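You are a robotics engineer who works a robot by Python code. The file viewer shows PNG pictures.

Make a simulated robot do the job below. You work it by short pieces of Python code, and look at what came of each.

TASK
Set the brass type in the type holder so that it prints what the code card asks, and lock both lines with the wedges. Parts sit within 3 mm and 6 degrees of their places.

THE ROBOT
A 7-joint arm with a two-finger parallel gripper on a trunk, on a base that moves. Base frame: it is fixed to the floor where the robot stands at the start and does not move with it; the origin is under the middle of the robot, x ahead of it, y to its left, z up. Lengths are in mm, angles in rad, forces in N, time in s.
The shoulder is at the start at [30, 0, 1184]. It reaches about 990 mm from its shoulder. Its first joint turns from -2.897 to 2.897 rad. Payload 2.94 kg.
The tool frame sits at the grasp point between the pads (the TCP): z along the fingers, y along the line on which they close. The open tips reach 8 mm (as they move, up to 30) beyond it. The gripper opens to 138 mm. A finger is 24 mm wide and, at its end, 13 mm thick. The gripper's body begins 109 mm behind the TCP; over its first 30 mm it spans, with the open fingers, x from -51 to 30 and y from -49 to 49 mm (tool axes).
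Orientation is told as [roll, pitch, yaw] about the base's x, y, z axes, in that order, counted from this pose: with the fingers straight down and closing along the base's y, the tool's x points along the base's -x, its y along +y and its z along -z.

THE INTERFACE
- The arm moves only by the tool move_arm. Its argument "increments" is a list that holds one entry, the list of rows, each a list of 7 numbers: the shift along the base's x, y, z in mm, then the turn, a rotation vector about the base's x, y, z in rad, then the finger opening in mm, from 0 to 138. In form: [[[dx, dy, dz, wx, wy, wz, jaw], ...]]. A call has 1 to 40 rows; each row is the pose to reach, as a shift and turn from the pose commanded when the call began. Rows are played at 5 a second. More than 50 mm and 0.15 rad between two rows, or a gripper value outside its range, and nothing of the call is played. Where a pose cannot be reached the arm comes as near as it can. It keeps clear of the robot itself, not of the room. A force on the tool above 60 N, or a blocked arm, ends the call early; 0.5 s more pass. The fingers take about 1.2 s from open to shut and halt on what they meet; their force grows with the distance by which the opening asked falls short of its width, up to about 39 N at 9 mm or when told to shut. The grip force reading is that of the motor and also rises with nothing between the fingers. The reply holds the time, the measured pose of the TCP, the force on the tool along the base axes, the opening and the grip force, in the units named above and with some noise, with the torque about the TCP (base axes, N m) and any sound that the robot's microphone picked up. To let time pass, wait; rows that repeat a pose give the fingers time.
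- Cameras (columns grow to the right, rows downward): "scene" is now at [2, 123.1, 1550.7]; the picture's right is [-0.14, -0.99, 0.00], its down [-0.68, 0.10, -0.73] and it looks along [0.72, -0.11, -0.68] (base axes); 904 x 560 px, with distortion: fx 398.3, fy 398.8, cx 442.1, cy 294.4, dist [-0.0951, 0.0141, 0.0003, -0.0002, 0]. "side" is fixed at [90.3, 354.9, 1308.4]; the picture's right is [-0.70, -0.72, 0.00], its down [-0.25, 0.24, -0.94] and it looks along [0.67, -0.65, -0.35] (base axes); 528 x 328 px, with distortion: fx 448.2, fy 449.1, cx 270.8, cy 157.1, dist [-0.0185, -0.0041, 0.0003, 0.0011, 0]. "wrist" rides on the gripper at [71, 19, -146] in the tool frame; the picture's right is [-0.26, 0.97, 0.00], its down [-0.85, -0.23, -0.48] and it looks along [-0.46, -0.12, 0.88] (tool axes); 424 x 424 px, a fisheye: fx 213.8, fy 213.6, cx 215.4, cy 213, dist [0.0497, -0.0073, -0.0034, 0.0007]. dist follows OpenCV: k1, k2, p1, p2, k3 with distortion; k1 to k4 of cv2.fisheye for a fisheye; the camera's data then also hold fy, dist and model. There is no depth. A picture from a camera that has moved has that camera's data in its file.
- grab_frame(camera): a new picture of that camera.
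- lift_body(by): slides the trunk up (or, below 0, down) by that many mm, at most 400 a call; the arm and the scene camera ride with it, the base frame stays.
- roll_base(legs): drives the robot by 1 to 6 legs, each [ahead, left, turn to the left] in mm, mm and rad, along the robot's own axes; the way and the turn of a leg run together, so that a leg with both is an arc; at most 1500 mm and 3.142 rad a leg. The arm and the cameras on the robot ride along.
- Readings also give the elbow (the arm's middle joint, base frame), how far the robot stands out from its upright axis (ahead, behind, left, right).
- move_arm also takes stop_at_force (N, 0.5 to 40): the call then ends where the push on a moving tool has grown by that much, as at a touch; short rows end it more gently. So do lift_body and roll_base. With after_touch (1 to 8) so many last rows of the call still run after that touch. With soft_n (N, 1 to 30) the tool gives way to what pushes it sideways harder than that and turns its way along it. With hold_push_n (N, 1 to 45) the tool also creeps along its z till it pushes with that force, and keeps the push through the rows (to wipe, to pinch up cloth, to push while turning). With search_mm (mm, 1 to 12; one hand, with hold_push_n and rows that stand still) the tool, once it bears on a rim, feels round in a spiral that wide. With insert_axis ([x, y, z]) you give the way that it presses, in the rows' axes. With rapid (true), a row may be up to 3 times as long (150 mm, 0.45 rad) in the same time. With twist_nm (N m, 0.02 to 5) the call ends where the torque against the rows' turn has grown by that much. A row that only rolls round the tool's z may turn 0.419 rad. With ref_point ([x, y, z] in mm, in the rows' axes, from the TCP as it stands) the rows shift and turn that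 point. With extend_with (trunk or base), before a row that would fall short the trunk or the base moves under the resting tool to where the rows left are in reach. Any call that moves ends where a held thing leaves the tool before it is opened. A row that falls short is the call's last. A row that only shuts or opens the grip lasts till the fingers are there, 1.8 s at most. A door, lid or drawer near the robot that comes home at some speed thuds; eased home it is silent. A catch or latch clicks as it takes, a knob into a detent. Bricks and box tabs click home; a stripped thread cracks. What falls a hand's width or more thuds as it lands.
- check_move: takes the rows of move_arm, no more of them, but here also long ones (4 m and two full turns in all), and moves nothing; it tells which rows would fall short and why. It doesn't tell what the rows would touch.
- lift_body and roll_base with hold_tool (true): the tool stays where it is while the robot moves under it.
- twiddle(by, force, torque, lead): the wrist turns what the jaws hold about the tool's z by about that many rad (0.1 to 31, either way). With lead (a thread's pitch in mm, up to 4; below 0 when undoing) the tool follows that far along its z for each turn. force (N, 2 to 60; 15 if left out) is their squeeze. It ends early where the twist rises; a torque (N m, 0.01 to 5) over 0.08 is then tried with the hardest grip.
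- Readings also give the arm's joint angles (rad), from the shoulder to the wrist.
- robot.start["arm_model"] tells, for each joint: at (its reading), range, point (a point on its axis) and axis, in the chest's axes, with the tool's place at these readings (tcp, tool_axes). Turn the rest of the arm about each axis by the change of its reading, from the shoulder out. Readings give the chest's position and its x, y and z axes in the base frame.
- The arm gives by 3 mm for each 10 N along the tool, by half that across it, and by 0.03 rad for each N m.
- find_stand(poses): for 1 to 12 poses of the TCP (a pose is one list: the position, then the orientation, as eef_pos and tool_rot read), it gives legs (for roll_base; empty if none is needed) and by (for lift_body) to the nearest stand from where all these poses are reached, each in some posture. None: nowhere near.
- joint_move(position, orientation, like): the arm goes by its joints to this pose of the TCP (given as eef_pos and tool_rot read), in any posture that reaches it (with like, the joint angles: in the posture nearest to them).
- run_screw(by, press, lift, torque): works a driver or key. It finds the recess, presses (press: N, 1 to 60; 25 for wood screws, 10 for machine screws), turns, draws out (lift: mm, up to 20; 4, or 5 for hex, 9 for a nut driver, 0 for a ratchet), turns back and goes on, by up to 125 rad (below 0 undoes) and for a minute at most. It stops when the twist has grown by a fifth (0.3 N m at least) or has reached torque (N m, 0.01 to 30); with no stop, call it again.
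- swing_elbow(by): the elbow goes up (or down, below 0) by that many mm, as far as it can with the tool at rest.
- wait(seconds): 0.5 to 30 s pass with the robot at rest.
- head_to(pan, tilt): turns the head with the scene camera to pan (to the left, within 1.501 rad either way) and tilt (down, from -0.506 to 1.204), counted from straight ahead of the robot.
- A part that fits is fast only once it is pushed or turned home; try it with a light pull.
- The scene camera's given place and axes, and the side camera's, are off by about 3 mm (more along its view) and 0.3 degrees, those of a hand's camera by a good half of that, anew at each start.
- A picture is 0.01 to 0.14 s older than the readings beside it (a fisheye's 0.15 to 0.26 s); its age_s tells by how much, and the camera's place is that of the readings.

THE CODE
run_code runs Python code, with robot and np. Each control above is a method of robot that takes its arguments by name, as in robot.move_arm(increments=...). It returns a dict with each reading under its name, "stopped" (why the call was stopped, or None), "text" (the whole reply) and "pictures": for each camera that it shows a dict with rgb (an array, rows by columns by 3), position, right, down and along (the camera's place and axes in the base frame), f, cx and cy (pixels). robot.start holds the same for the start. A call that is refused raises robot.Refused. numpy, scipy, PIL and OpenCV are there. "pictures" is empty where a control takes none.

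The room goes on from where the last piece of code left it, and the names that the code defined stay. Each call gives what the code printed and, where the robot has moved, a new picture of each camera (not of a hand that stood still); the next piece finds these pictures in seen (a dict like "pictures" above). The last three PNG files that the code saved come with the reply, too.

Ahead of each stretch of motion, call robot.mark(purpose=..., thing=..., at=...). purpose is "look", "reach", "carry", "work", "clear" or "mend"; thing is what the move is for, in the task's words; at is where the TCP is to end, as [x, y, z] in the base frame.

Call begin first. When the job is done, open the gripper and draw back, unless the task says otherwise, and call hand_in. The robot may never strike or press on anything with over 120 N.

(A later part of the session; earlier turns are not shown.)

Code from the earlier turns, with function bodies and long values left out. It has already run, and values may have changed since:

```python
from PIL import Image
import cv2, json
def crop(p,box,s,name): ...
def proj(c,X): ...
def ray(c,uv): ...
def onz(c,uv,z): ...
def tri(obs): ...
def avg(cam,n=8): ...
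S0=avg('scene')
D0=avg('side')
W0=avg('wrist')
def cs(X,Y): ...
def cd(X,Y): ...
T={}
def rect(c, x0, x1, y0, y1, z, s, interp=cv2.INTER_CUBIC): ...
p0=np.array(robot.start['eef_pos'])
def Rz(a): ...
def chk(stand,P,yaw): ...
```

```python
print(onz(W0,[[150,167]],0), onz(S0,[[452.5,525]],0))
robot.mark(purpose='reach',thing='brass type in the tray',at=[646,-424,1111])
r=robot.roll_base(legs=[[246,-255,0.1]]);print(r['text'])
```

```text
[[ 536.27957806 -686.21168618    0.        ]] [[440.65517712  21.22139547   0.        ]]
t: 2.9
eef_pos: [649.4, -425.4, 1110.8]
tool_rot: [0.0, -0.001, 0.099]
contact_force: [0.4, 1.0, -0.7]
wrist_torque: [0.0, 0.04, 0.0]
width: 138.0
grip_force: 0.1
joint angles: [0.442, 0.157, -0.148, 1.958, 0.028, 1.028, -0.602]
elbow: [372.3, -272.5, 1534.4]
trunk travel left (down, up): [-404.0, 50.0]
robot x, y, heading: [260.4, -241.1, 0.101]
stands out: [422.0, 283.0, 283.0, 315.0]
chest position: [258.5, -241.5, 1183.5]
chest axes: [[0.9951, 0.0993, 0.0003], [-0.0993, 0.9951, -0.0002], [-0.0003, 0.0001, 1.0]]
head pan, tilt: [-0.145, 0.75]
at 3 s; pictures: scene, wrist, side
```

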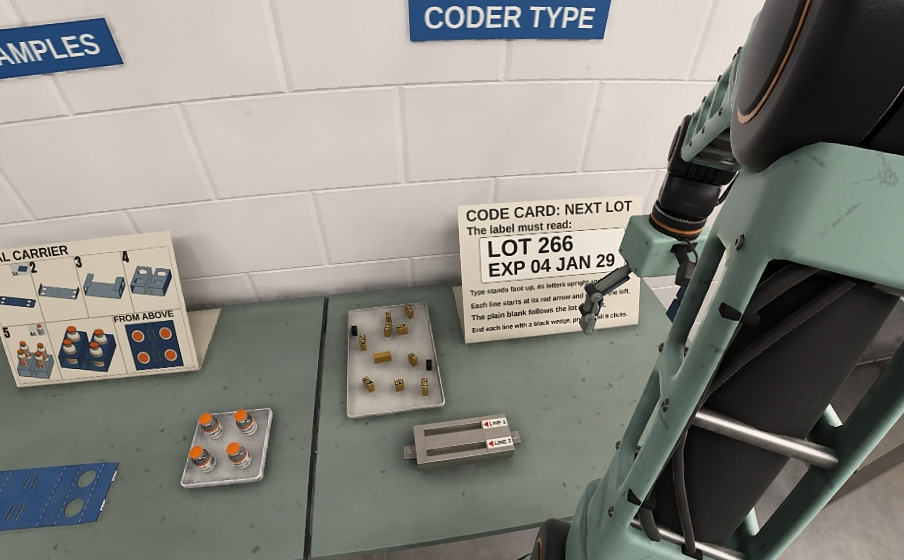

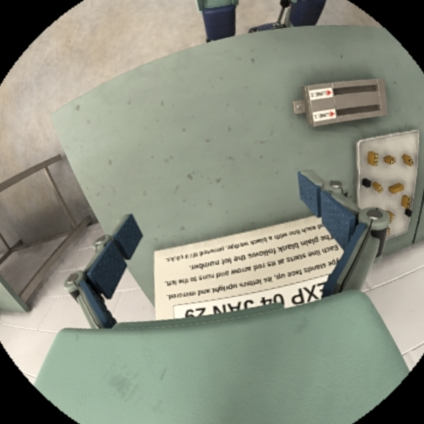

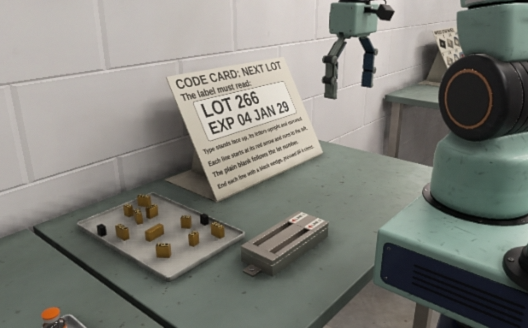

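```python
S1=avg('scene'); W1=avg('wrist'); D1=avg('side')
print([p['position'] for p in S1['all']][:3], S1['along'])
Image.fromarray(rect(S1,660,960,-150,90,885,4)).save('a.png')
crop(S1,(395,400,535,480),8,'b.png')
crop(S1,(455,190,650,350),6,'c.png')
```

```text
[array([ 247.3, -118.2, 1550.7]), array([ 247.3, -118.2, 1550.7]), array([ 247.3, -118.2, 1550.7])] [ 0.7306 -0.0332 -0.682 ]
at 3 s; pictures: a.png, b.png, c.png
```

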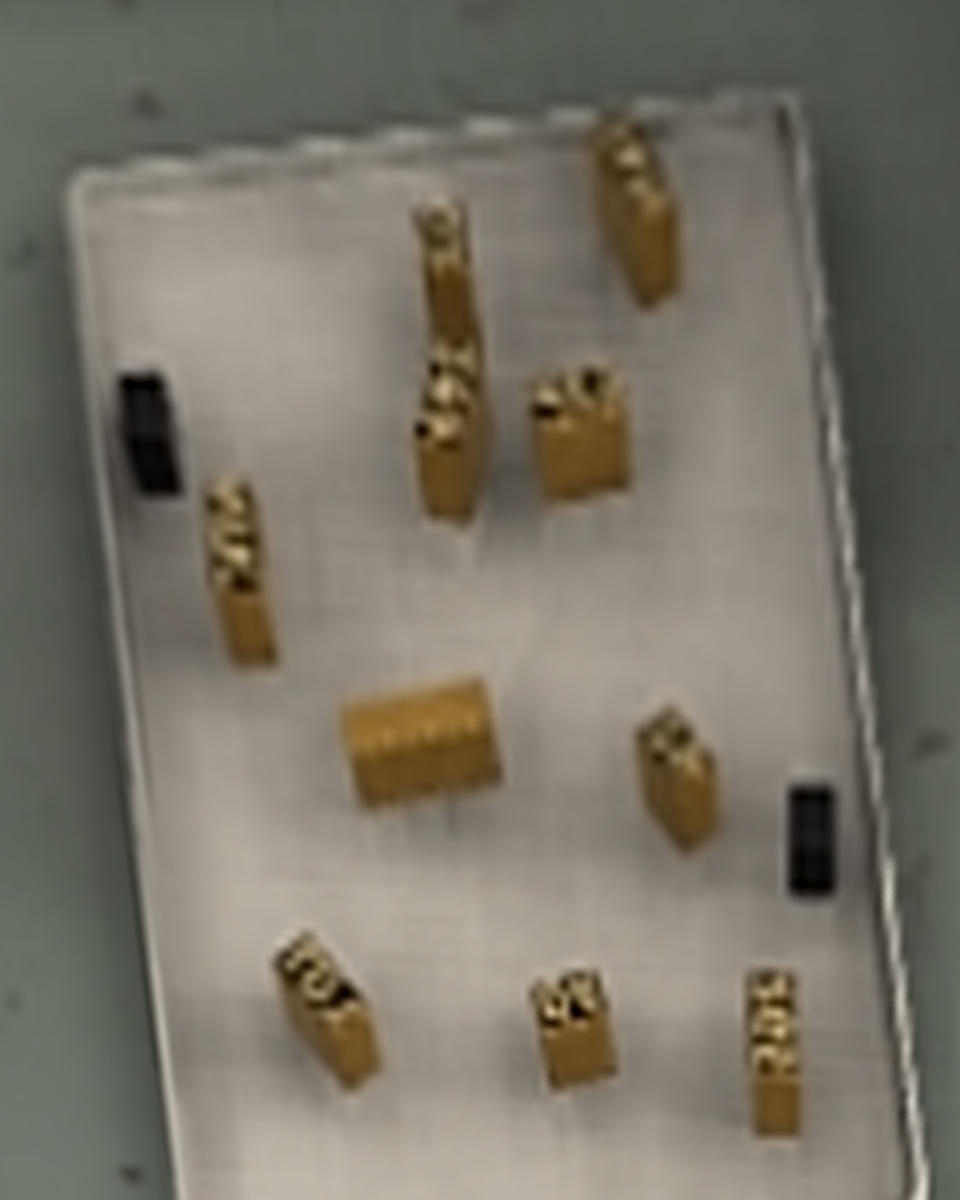

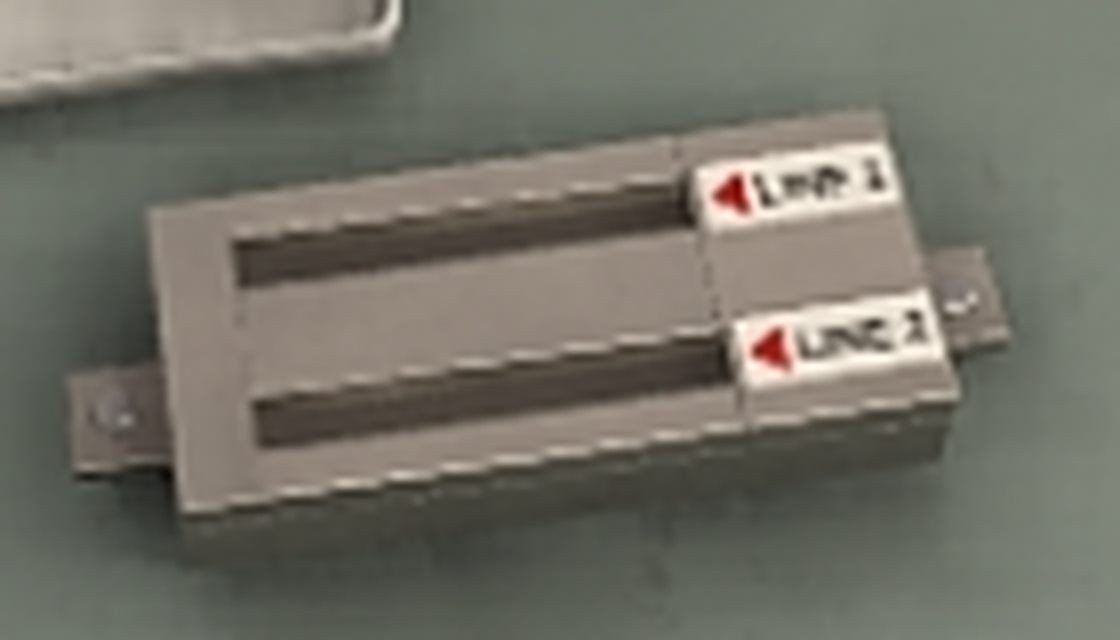

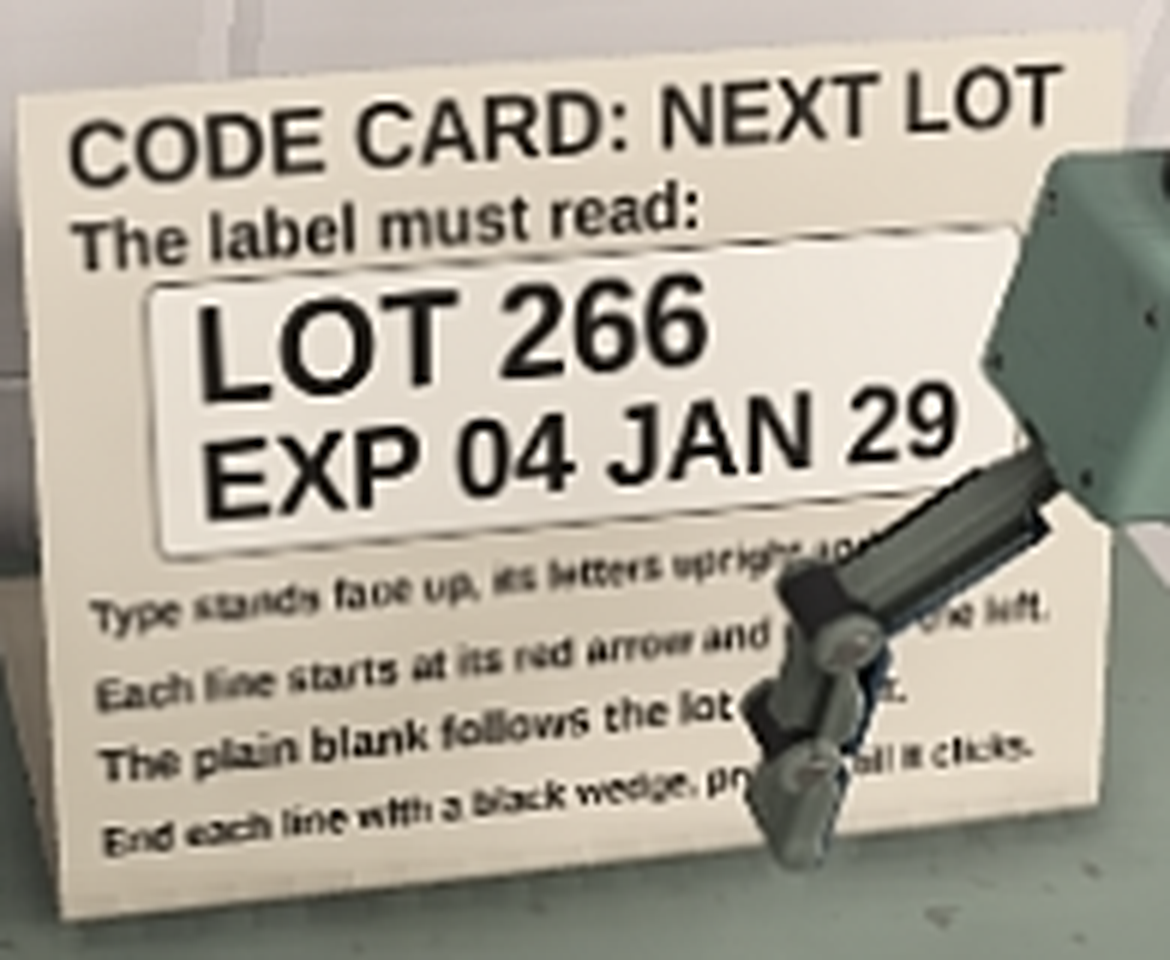

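```python
from scipy.spatial.transform import Rotation as Rot
from scipy.ndimage import gaussian_filter1d
LAST=r
class St: pass
C=St(); C.p=np.array(r['eef_pos'],float); C.yaw=0.099; C.jaw=138.
LOG=[]
def plan(wps,vmax=42,wmax=0.135,acc=14,smooth=8):
    # wps: list of [x,y,z,yaw,jaw]; rounded polyline with eased speed
    W=np.array([[*C.p,C.yaw,C.jaw]]+[list(w) for w in wps],float)
    def seg(d): return np.maximum.reduce([np.linalg.norm(d[:,:3],axis=1),np.abs(d[:,3])*vmax/wmax,np.abs(d[:,4])*vmax/25,np.full(len(d),1e-6)])
    s=np.r_[0,np.cumsum(seg(np.diff(W,axis=0)))]
    n=max(int(s[-1]),4); t=np.linspace(0,s[-1],n+1)
    Q=np.stack([np.interp(t,s,W[:,i]) for i in range(5)],1)
    if len(wps)>1 and smooth:
        m=min(4*smooth,n); E=np.r_[2*Q[0]-Q[m:0:-1],Q,2*Q[-1]-Q[-2:-m-2:-1]]
        Q=gaussian_filter1d(E,smooth,axis=0,truncate=m/smooth)[m:m+n+1]
    s=np.r_[0,np.cumsum(seg(np.diff(Q,axis=0)))];L=s[-1]
    v=min(vmax,np.sqrt(L*acc));Tt=L/v+v/acc;N=int(np.ceil(Tt));tt=np.arange(1,N+1)*Tt/N;ta=v/acc
    d=np.where(tt<ta,.5*acc*tt**2,np.where(tt>Tt-ta,L-.5*acc*(Tt-tt)**2,.5*v*ta+v*(tt-ta)))
    A=np.stack([np.interp(d,s,Q[:,i]) for i in range(5)],1);A[-1]=W[-1]
    return A
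def rows(A): return [[*(a[:3]-C.p).round(3).tolist(),0,0,float(round(a[3]-C.yaw,5)),float(np.clip(round(a[4],1),0,138))] for a in np.array(A,float)]
def brief(r):
    print('t',r['t'],'pos',r['eef_pos'],'rot',r['tool_rot'],'F',r['contact_force'],'Tq',r['wrist_torque'],'w',r['width'],'g',r['grip_force'],'stop',r['stopped'],{k:v for k,v in r.items() if k not in robot.start and k!='pictures'})
def play(A,**kw):
    global LAST
    A=np.array(A,float)
    r=robot.move_arm(increments=[rows(A)],**kw);LAST=r
    if r['stopped'] or 'hold_push_n' in kw or 'soft_n' in kw:
        C.p=np.array(r['eef_pos'],float);C.yaw=A[-1,3] if abs(A[-1,3]-C.yaw)<1e-6 else r['tool_rot'][2]
    else: C.p=A[-1,:3].copy();C.yaw=A[-1,3]
    C.jaw=A[-1,4];LOG.append((A[-1].copy(),r));brief(r);return r
def go(wps,**kw): return play(plan(wps,**kw))
robot.mark(purpose='reach',thing='brass type LOT, passing over the type holder',at=[655,-168,930])
A=plan([[655,-168,930,0.1,138]]);print(len(A),robot.check_move(increments=[rows(A)])['text'])
r=play(A);print(r['text'])
W2=avg('wrist');print([p['position'] for p in W2['all']],r['pictures']['wrist']['position'])
Image.fromarray(rect(W2,520,650,-290,-50,890,5)).save('a.png')
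```

```text
11 every row is in reach
t 5.5 pos [654.9, -168.4, 929.6] rot [-0.002, 0.001, 0.099] F [-0.2, -0.2, -0.7] Tq [0.02, 0.02, -0.01] w 138.0 g 0.2 stop None {"joints allow a turn about the tool's z of": [4.014, -4.189]}
t: 5.5
eef_pos: [654.9, -168.4, 929.6]
tool_rot: [-0.002, 0.001, 0.099]
contact_force: [-0.2, -0.2, -0.7]
wrist_torque: [0.02, 0.02, -0.01]
width: 138.0
grip_force: 0.2
joint angles: [-0.065, 0.433, 0.026, 2.231, -0.028, 0.48, 0.112]
elbow: [467.8, -210.9, 1494.8]
joints allow a turn about the tool's z of: [4.014, -4.189]
trunk travel left (down, up): [-404.0, 50.0]
robot x, y, heading: [260.7, -241.4, 0.101]
stands out: [453.0, 283.0, 283.0, 283.0]
chest position: [257.0, -241.2, 1183.8]
chest axes: [[0.9951, 0.0993, -0.0001], [-0.0993, 0.9951, 0.0], [0.0001, 0.0, 1.0]]
head pan, tilt: [-0.145, 0.75]
Traceback (most recent call last):
  File "code9", line 38, in <module>
    W2=avg('wrist');print([p['position'] for p in W2['all']],r['pictures']['wrist']['position'])
                                                             ~~~~~~~~~~~~~^^^^^^^^^
KeyError: 'wrist'
at 6 s; pictures: scene, wrist, side
```

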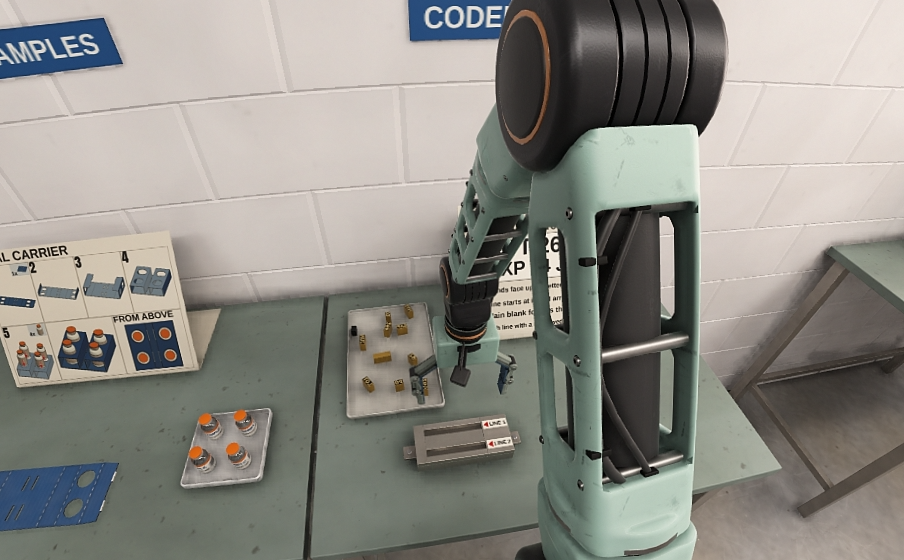

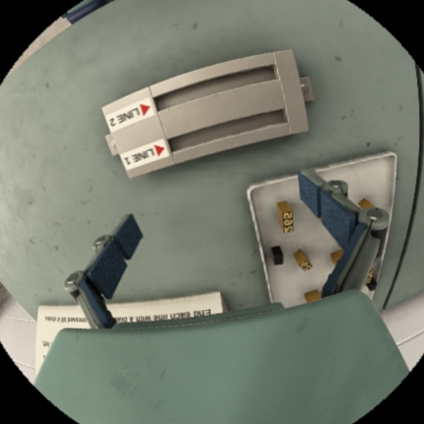

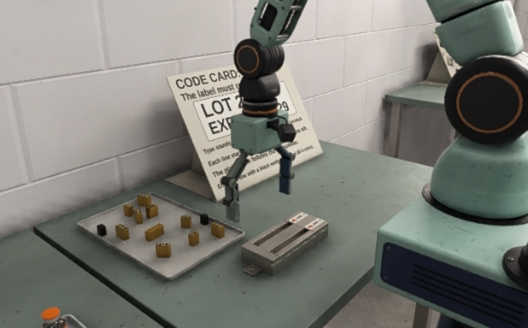

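```python
print([p['position'] for p in W2['all']],seen['wrist']['position'])
from PIL import ImageDraw
def grid(img,x0,x1,y0,y1,s,step=10):
    im=Image.fromarray(img);d=ImageDraw.Draw(im)
    for x in np.arange(np.ceil(x0/step)*step,x1,step):
        d.line([(0,(x1-x)*s),(8,(x1-x)*s)],fill=(255,0,0));d.text((10,(x1-x)*s-5),str(int(x)),fill=(255,0,0))
    for y in np.arange(np.ceil(y0/step)*step,y1,step):
        d.line([((y1-y)*s,0),((y1-y)*s,8)],fill=(255,0,0));d.text(((y1-y)*s-10,10),str(int(y)),fill=(255,0,0))
    return im
def top(c,x0,x1,y0,y1,z,s,name,step=10): grid(rect(c,x0,x1,y0,y1,z,s),x0,x1,y0,y1,s,step).save(name)
top(W2,520,650,-290,-50,890,6,'a.png')
top(W2,680,810,-150,-50,885,8,'b.png')
D2=avg('side');S2=avg('scene')
```

```text
[array([ 581.5, -156.5, 1075.4]), array([ 581.5, -156.5, 1075.4]), array([ 581.5, -156.5, 1075.4]), array([ 581.5, -156.5, 1075.4]), array([ 581.5, -156.5, 1075.4]), array([ 581.5, -156.5, 1075.4]), array([ 581.5, -156.5, 1075.4]), array([ 581.5, -156.5, 1075.4])] [ 581.5 -156.5 1075.4]
at 6 s; pictures: a.png, b.png
```

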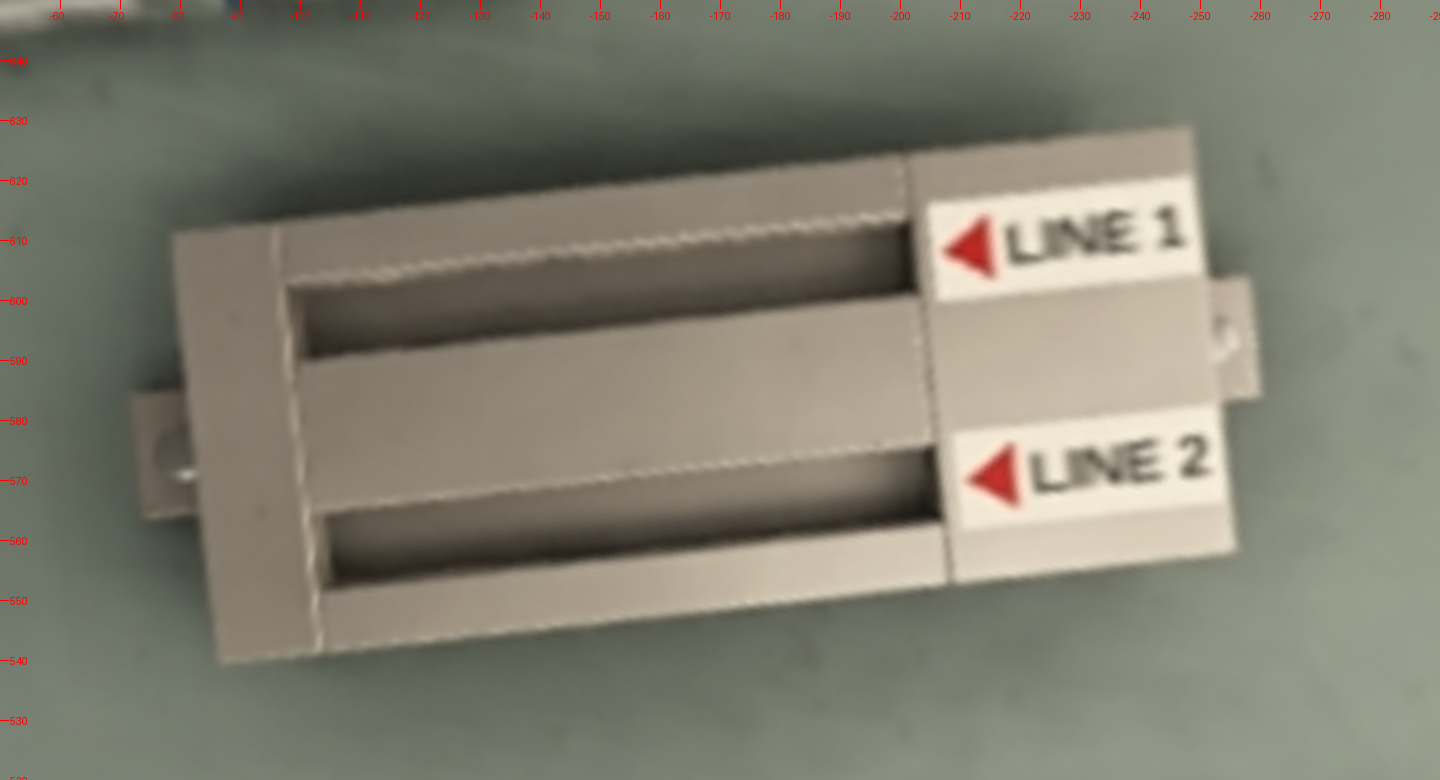

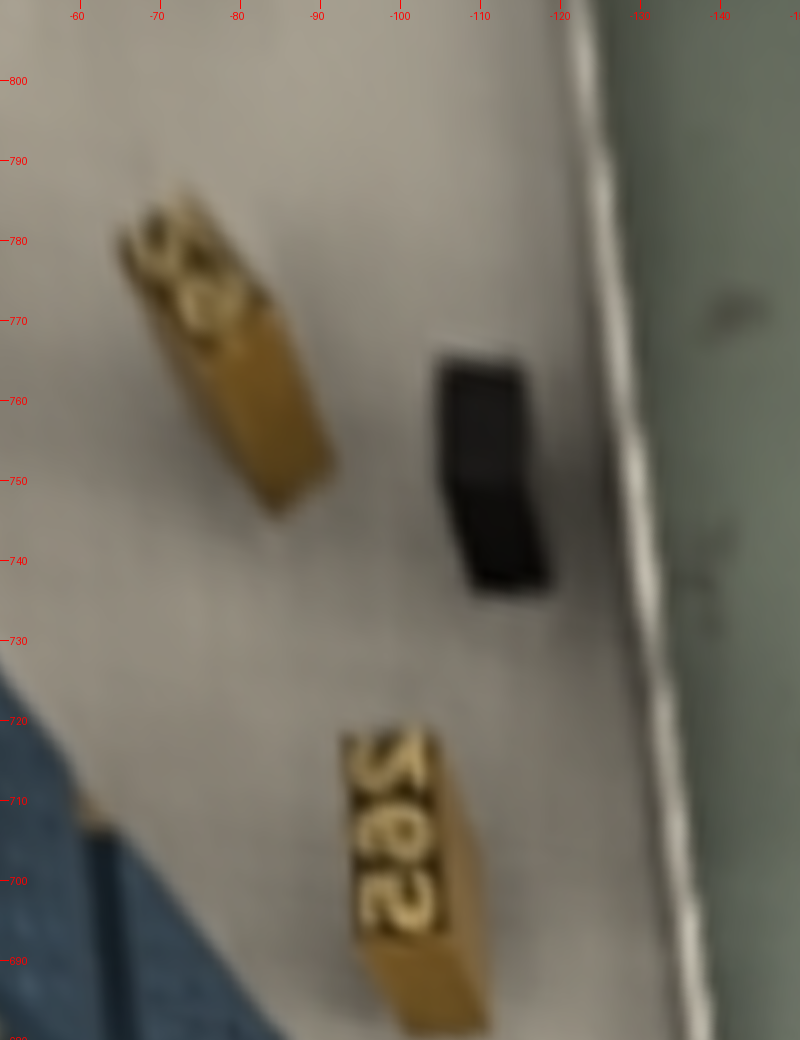

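```python
robot.mark(purpose='reach',thing='brass type LOT',at=[719,12,940])
r=go([[719,12,940,0.61,34]])
W3=avg('wrist');D3=avg('side');S3=avg('scene');R3=r
top(W3,680,840,-130,50,885,6,'a.png')
crop(D3,(130,150,230,270),8,'b.png')
crop(W3,(130,130,300,300),6,'c.png')
```

```text
t 7.5 pos [719.0, 12.9, 939.6] rot [-0.001, 0.001, 0.606] F [0.0, -0.5, -1.0] Tq [0.0, 0.02, 0.02] w 33.6 g 0.2 stop None {"joints allow a turn about the tool's z of": [3.84, -3.665]}
at 7 s; pictures: scene, wrist, side, a.png, b.png, c.png
```

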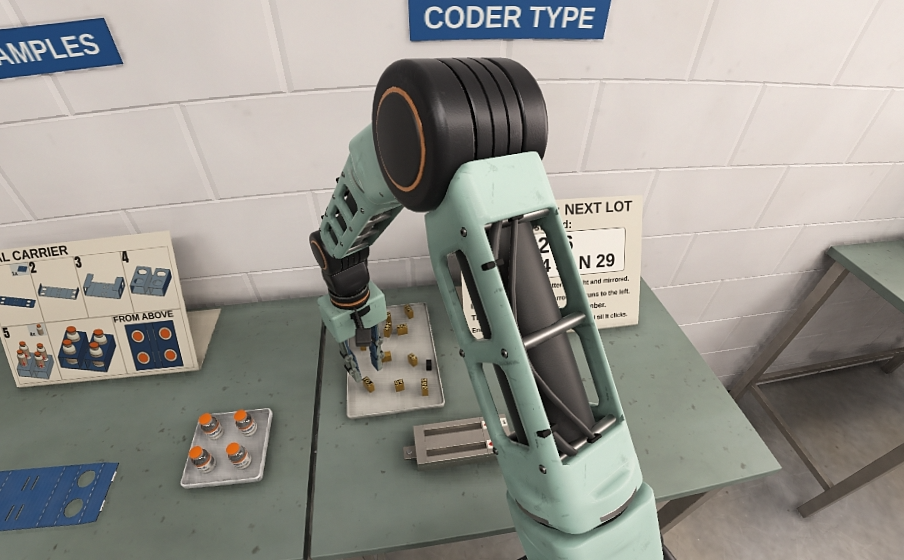

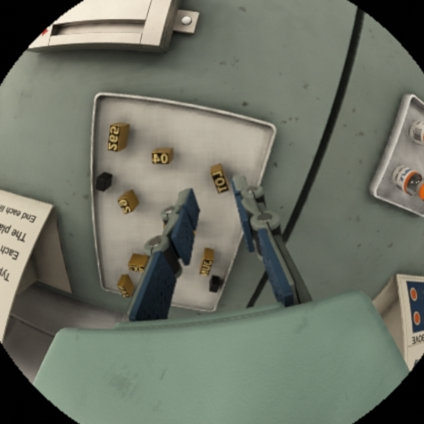

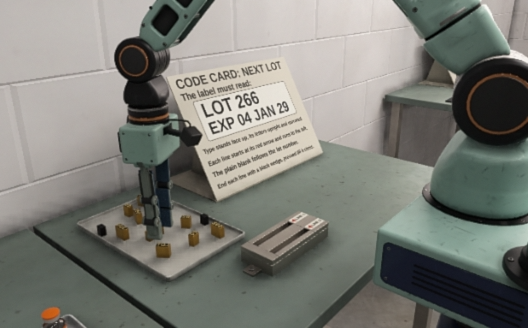

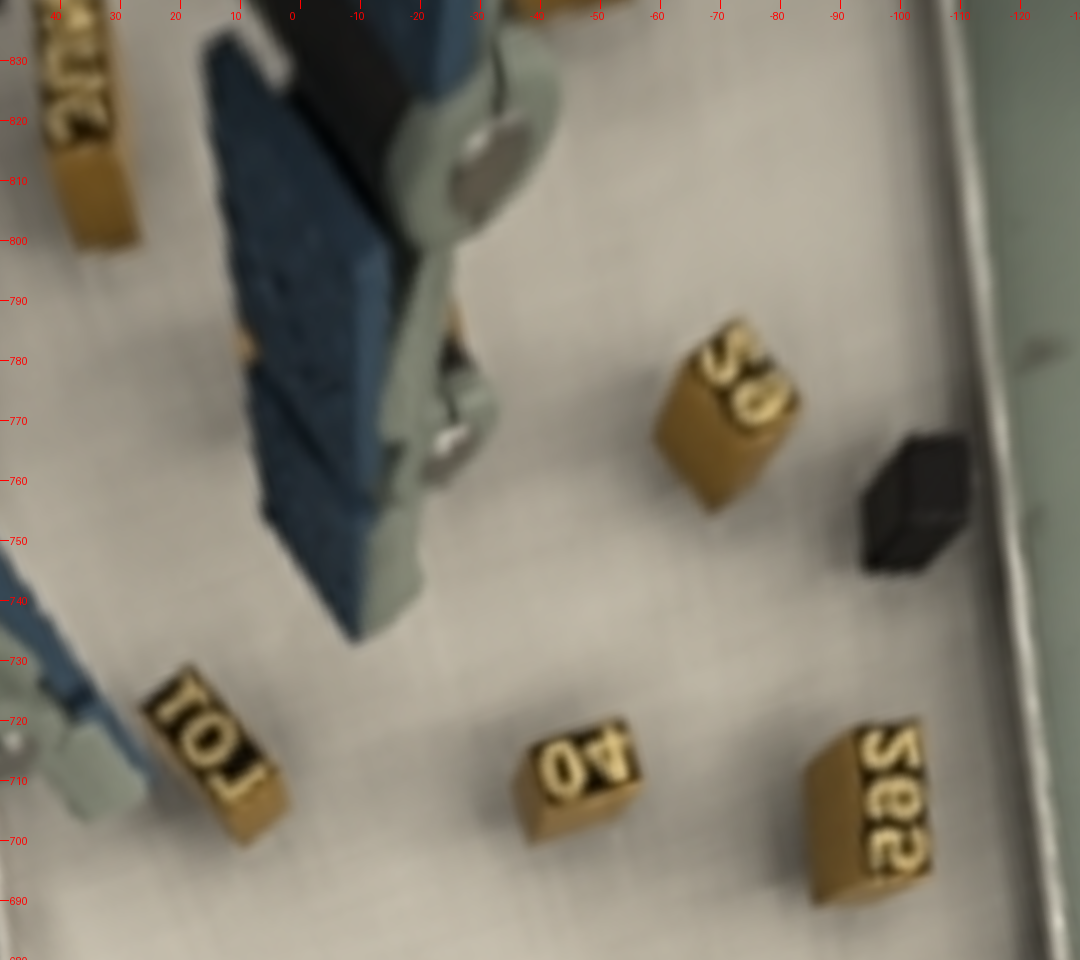

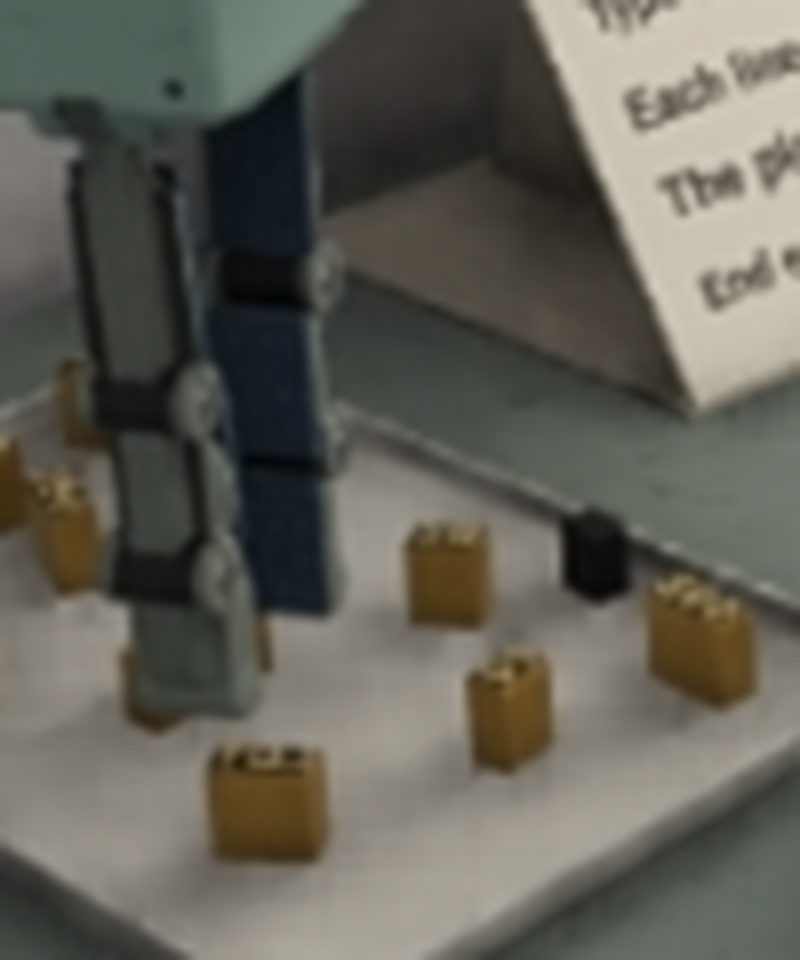

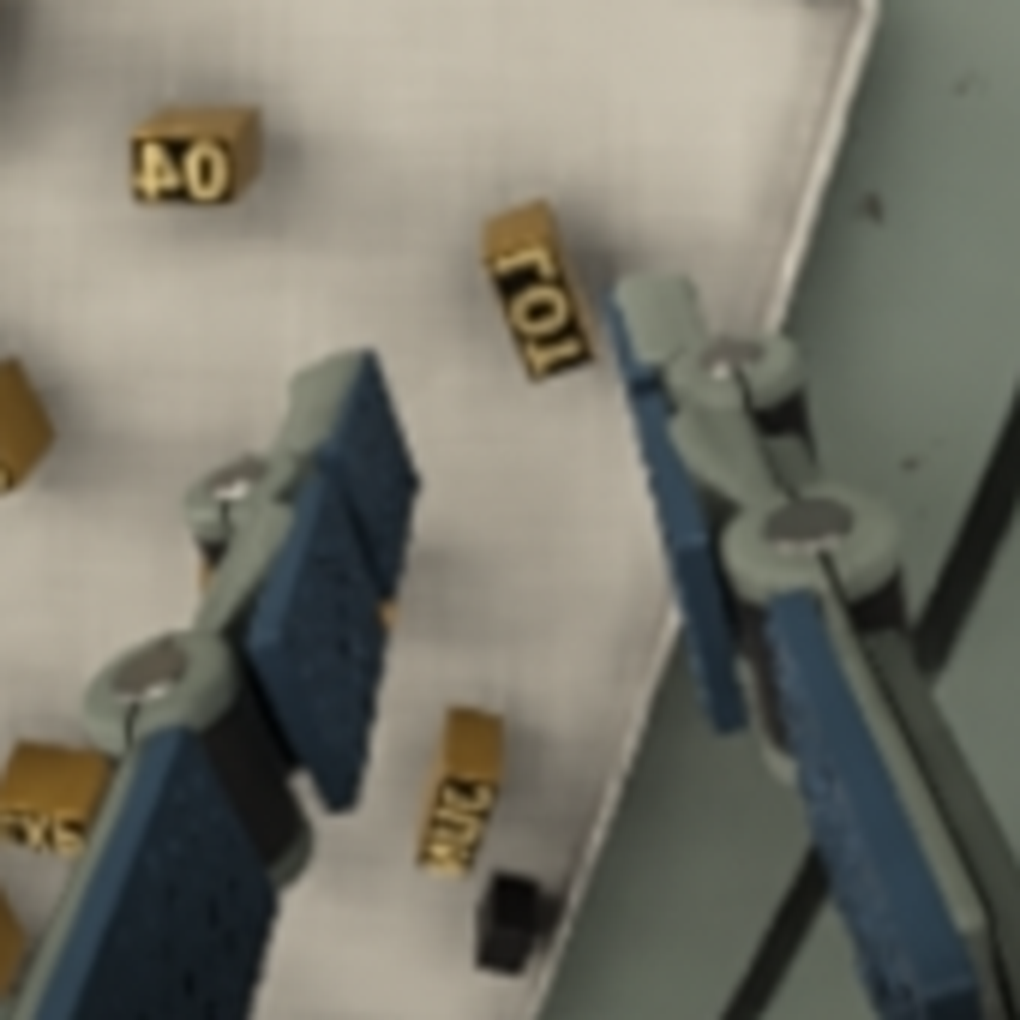

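```python
R0=np.diag([-1.,1,-1])
def toolR(rpy): return Rot.from_euler('xyz',rpy).as_matrix()@R0
def camR(c): return np.array([c['right'],c['down'],c['along']]).T
for c,rr in [(W0,robot.start),(W2,LOG[0][1]),(W3,LOG[1][1])]:
    Rt=toolR(rr['tool_rot']);print((Rt.T@(c['position']-rr['eef_pos'])).round(2),(Rt.T@camR(c)).T.round(4).tolist())
Rt=toolR(R3['tool_rot']);pt=np.array(R3['eef_pos'])
def w3(X,Y): return np.array([130+X/6-.5,130+Y/6-.5])
def d3(X,Y): return np.array([130+X/8-.5,150+Y/8-.5])
for uv,y in [((370,350),-16.8),((420,485),-16.8),((610,287),16.8)]:
    v=Rt.T@ray(W3,w3(*uv))[0];o=Rt.T@(W3['position']-pt)
    print([(o+v*(z-o[2])/v[2]).round(1) for z in (20,25,30)])
X,e=tri([(W3,w3(370,350)),(D3,d3(332,615))]);print(X,e,Rt.T@(X-pt))
def orect(c,cx,cy,ang,z,L=40,H=24,s=12,up=None):
    # mirrored view, so the print reads normally: columns along reading direction
    a=(np.arange(int(L*s))+.5)/s-L/2;b=H/2-(np.arange(int(H*s))+.5)/s
    Aa,Bb=np.meshgrid(a,b);d=np.array([np.cos(ang),np.sin(ang)]);u=np.array([d[1],-d[0]])
    Pn=np.c_[cx+Aa.ravel()*d[0]+Bb.ravel()*u[0],cy+Aa.ravel()*d[1]+Bb.ravel()*u[1],np.full(Aa.size,z)]
    uv=proj(c,Pn).astype(np.float32)
    return cv2.remap(c['rgb'],uv[:,0].reshape(Aa.shape),uv[:,1].reshape(Aa.shape),cv2.INTER_CUBIC)
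rad=np.radians
ims=[orect(W3,717,14.5,rad(38),885),orect(W3,713,-48,rad(-72),885),orect(W3,707.5,-99,rad(184),885),orect(W3,777,-73.7,rad(218),885),orect(W3,829,38,rad(5),885),orect(W2,706,-99.7,rad(184),885)]
Image.fromarray(np.vstack([np.hstack(ims[:3]),np.hstack(ims[3:])])).save('a.png')
crop(W2,(140,50,320,170),8,'b.png')
import subprocess;print(subprocess.run('fc-list | head -20; find / -name "*.ttf" | head -20',shell=True,capture_output=True,text=True).stdout) if False else None
```

```text
[  70.9   19.6 -145.8] [[-0.2619, 0.9652, -0.0003], [-0.8487, -0.2305, -0.4759], [-0.4594, -0.1243, 0.8795]]
[  72.01   18.8  -145.77] [[-0.2613, 0.9652, -0.0001], [-0.8496, -0.23, -0.4747], [-0.4582, -0.124, 0.8802]]
[  70.97   17.91 -145.75] [[-0.261, 0.9653, -0.0009], [-0.8502, -0.2303, -0.4735], [-0.4574, -0.1227, 0.8809]]
[array([ 13.2, -18.5,  20. ]), array([ 11.5, -19.6,  25. ]), array([  9.7, -20.7,  30. ])]
[array([ -8.9, -17.9,  20. ]), array([-11.3, -19. ,  25. ]), array([-13.7, -20.1,  30. ])]
[array([13.4, 15.8, 20. ]), array([11.7, 15.8, 25. ]), array([10. , 15.7, 30. ])]
[720.39706902 -10.23126297 914.25103174] [array([-0.4, -0.7]), array([-0.4, -0. ])] [ 12.00155208 -19.7827243   25.38077791]
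at 7 s; pictures: a.png, b.png
```

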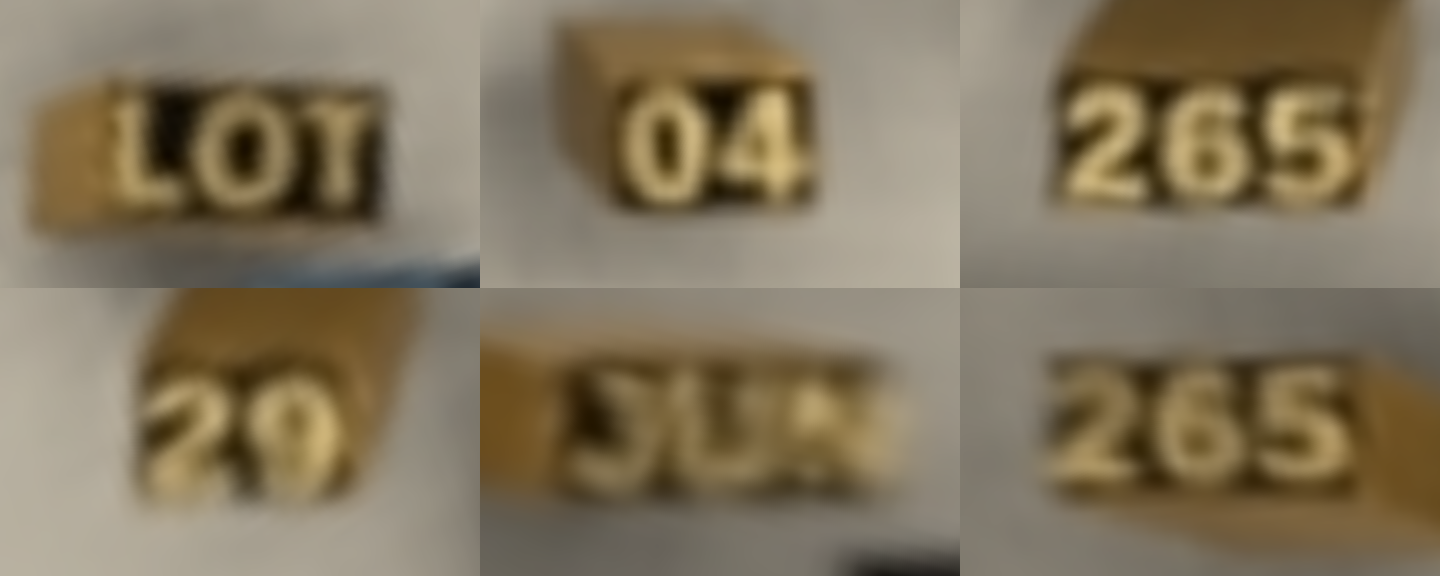

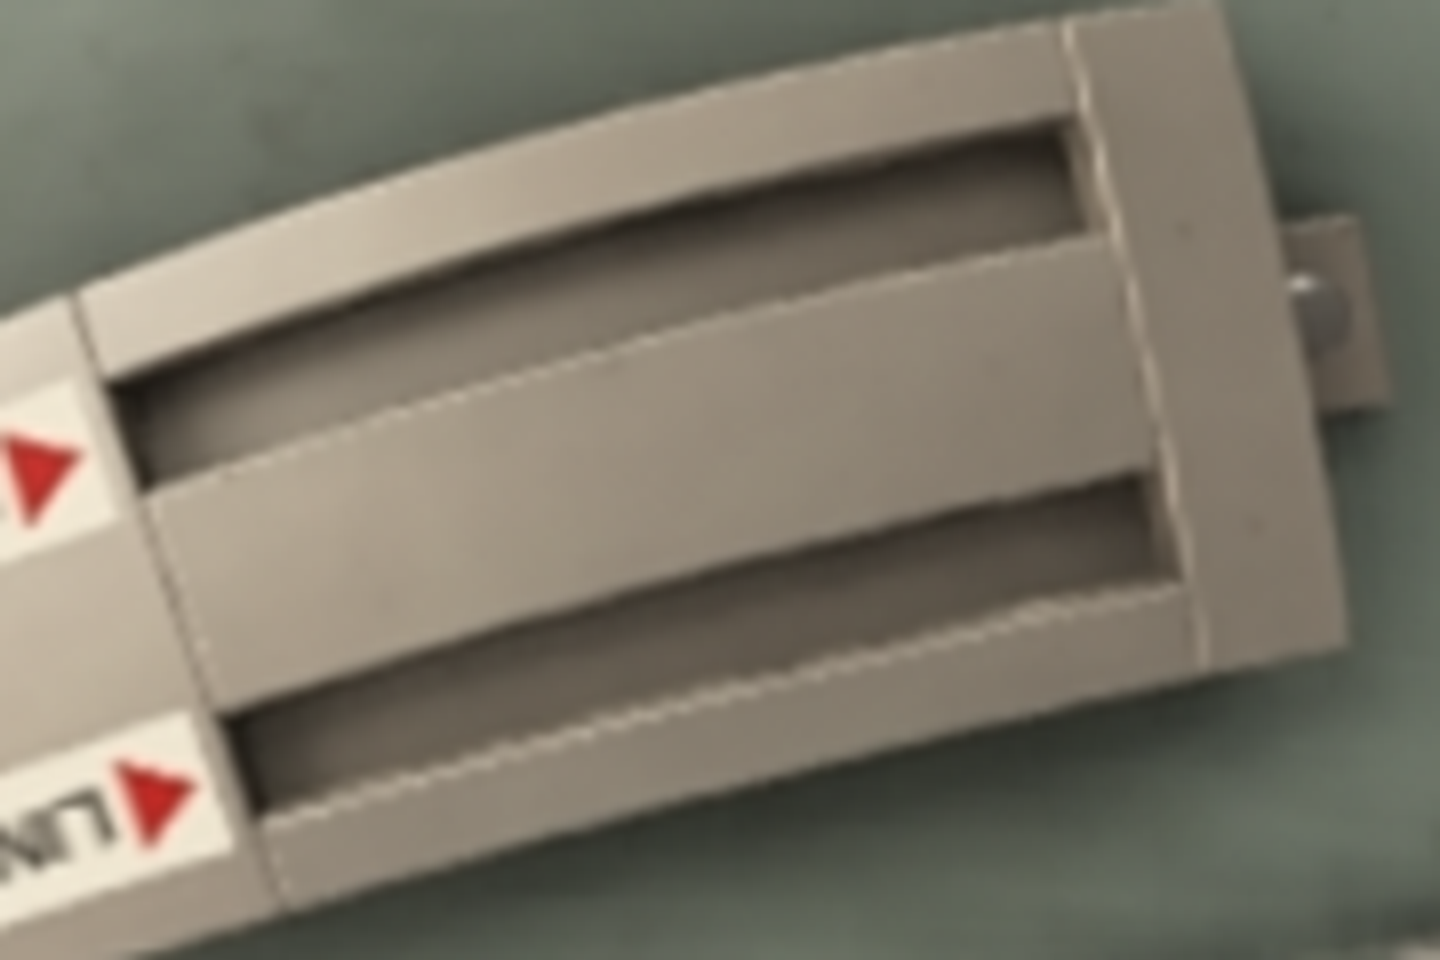

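```python
from scipy.optimize import least_squares
Mnom=np.array([[-0.2614,0.9652,0.0],[-0.8495,-0.2301,-0.4747],[-0.4582,-0.1241,0.8801]]).T
u_,_,v_=np.linalg.svd(Mnom);Mnom=u_@v_;tnom=np.array([71.1,19.2,-145.8])
def tcp(c):
    Rt=camR(c)@Mnom.T;p=c['position']-Rt@tnom
    return p,Rot.from_matrix(Rt@R0).as_euler('xyz'),Rt
for c in (W0,W1,W2,W3): print(tcp(c)[0].round(2),tcp(c)[1].round(4))
def corr(c,m):
    R=camR(c);q=dict(c);q['position']=c['position']+R@m[:3];R2=R@Rot.from_rotvec(m[3:]).as_matrix()
    q['right'],q['down'],q['along']=R2.T;return q
def patch(c,X,h,s=4):
    return rect(c,X[0]-h,X[0]+h,X[1]-h,X[1]+h,X[2],s).astype(np.float32)
def match(ref,c,X,h,srch=6,mask=None,blur=0):
    s=4;a=patch(ref,X,h,s);b=patch(c,X,h+srch,s)
    if blur: a=cv2.GaussianBlur(a,(0,0),blur*s)
    if mask is not None:
        ang,L,Wd=mask;n=a.shape[0];g=h-np.arange(n)/s;g2=h-np.arange(a.shape[1])/s;Y,Xx=np.meshgrid(g2,g)
        m=((abs(Xx*np.cos(ang)+Y*np.sin(ang))<L/2)&(abs(-Xx*np.sin(ang)+Y*np.cos(ang))<Wd/2)).astype(np.float32)
        R=cv2.matchTemplate(b.mean(2),a.mean(2),cv2.TM_CCOEFF_NORMED,mask=m)
    else: R=cv2.matchTemplate(b.mean(2),a.mean(2),cv2.TM_CCOEFF_NORMED)
    R=np.nan_to_num(R,nan=-1,posinf=-1,neginf=-1)
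    i,j=np.unravel_index(R.argmax(),R.shape)
    if min(i,j)==0 or i==R.shape[0]-1 or j==R.shape[1]-1: return None,0,None
    di=.5*(R[i-1,j]-R[i+1,j])/(R[i-1,j]-2*R[i,j]+R[i+1,j]);dj=.5*(R[i,j-1]-R[i,j+1])/(R[i,j-1]-2*R[i,j]+R[i,j+1])
    d=np.array([srch-(i+di)/s,srch-(j+dj)/s,0]);return proj(c,np.array(X)+d)[0],R[i,j],d
V={'W0':W0,'W1':W1,'W2':W2,'W3':W3,'S0':S0,'S1':S1,'D':D0}
ims=[grid(rect(V[k],420,860,-420,180,860,1.15),420,860,-420,180,1.15,50) for k in ['W0','W1','W2','W3']]
Image.fromarray(np.vstack([np.hstack(ims[:2]),np.hstack(ims[2:])])).save('a.png')
```

```text
[ 371.2  -221.13 1110.9 ] [-0.     -0.0014 -0.0005]
[ 648.44 -425.64 1111.42] [-0.0014 -0.0011  0.1008]
[ 654.03 -168.86  929.56] [-0.0019  0.0011  0.0992]
[719.59  12.02 939.43] [3.000e-04 2.100e-03 6.064e-01]
at 7 s; pictures: a.png
```

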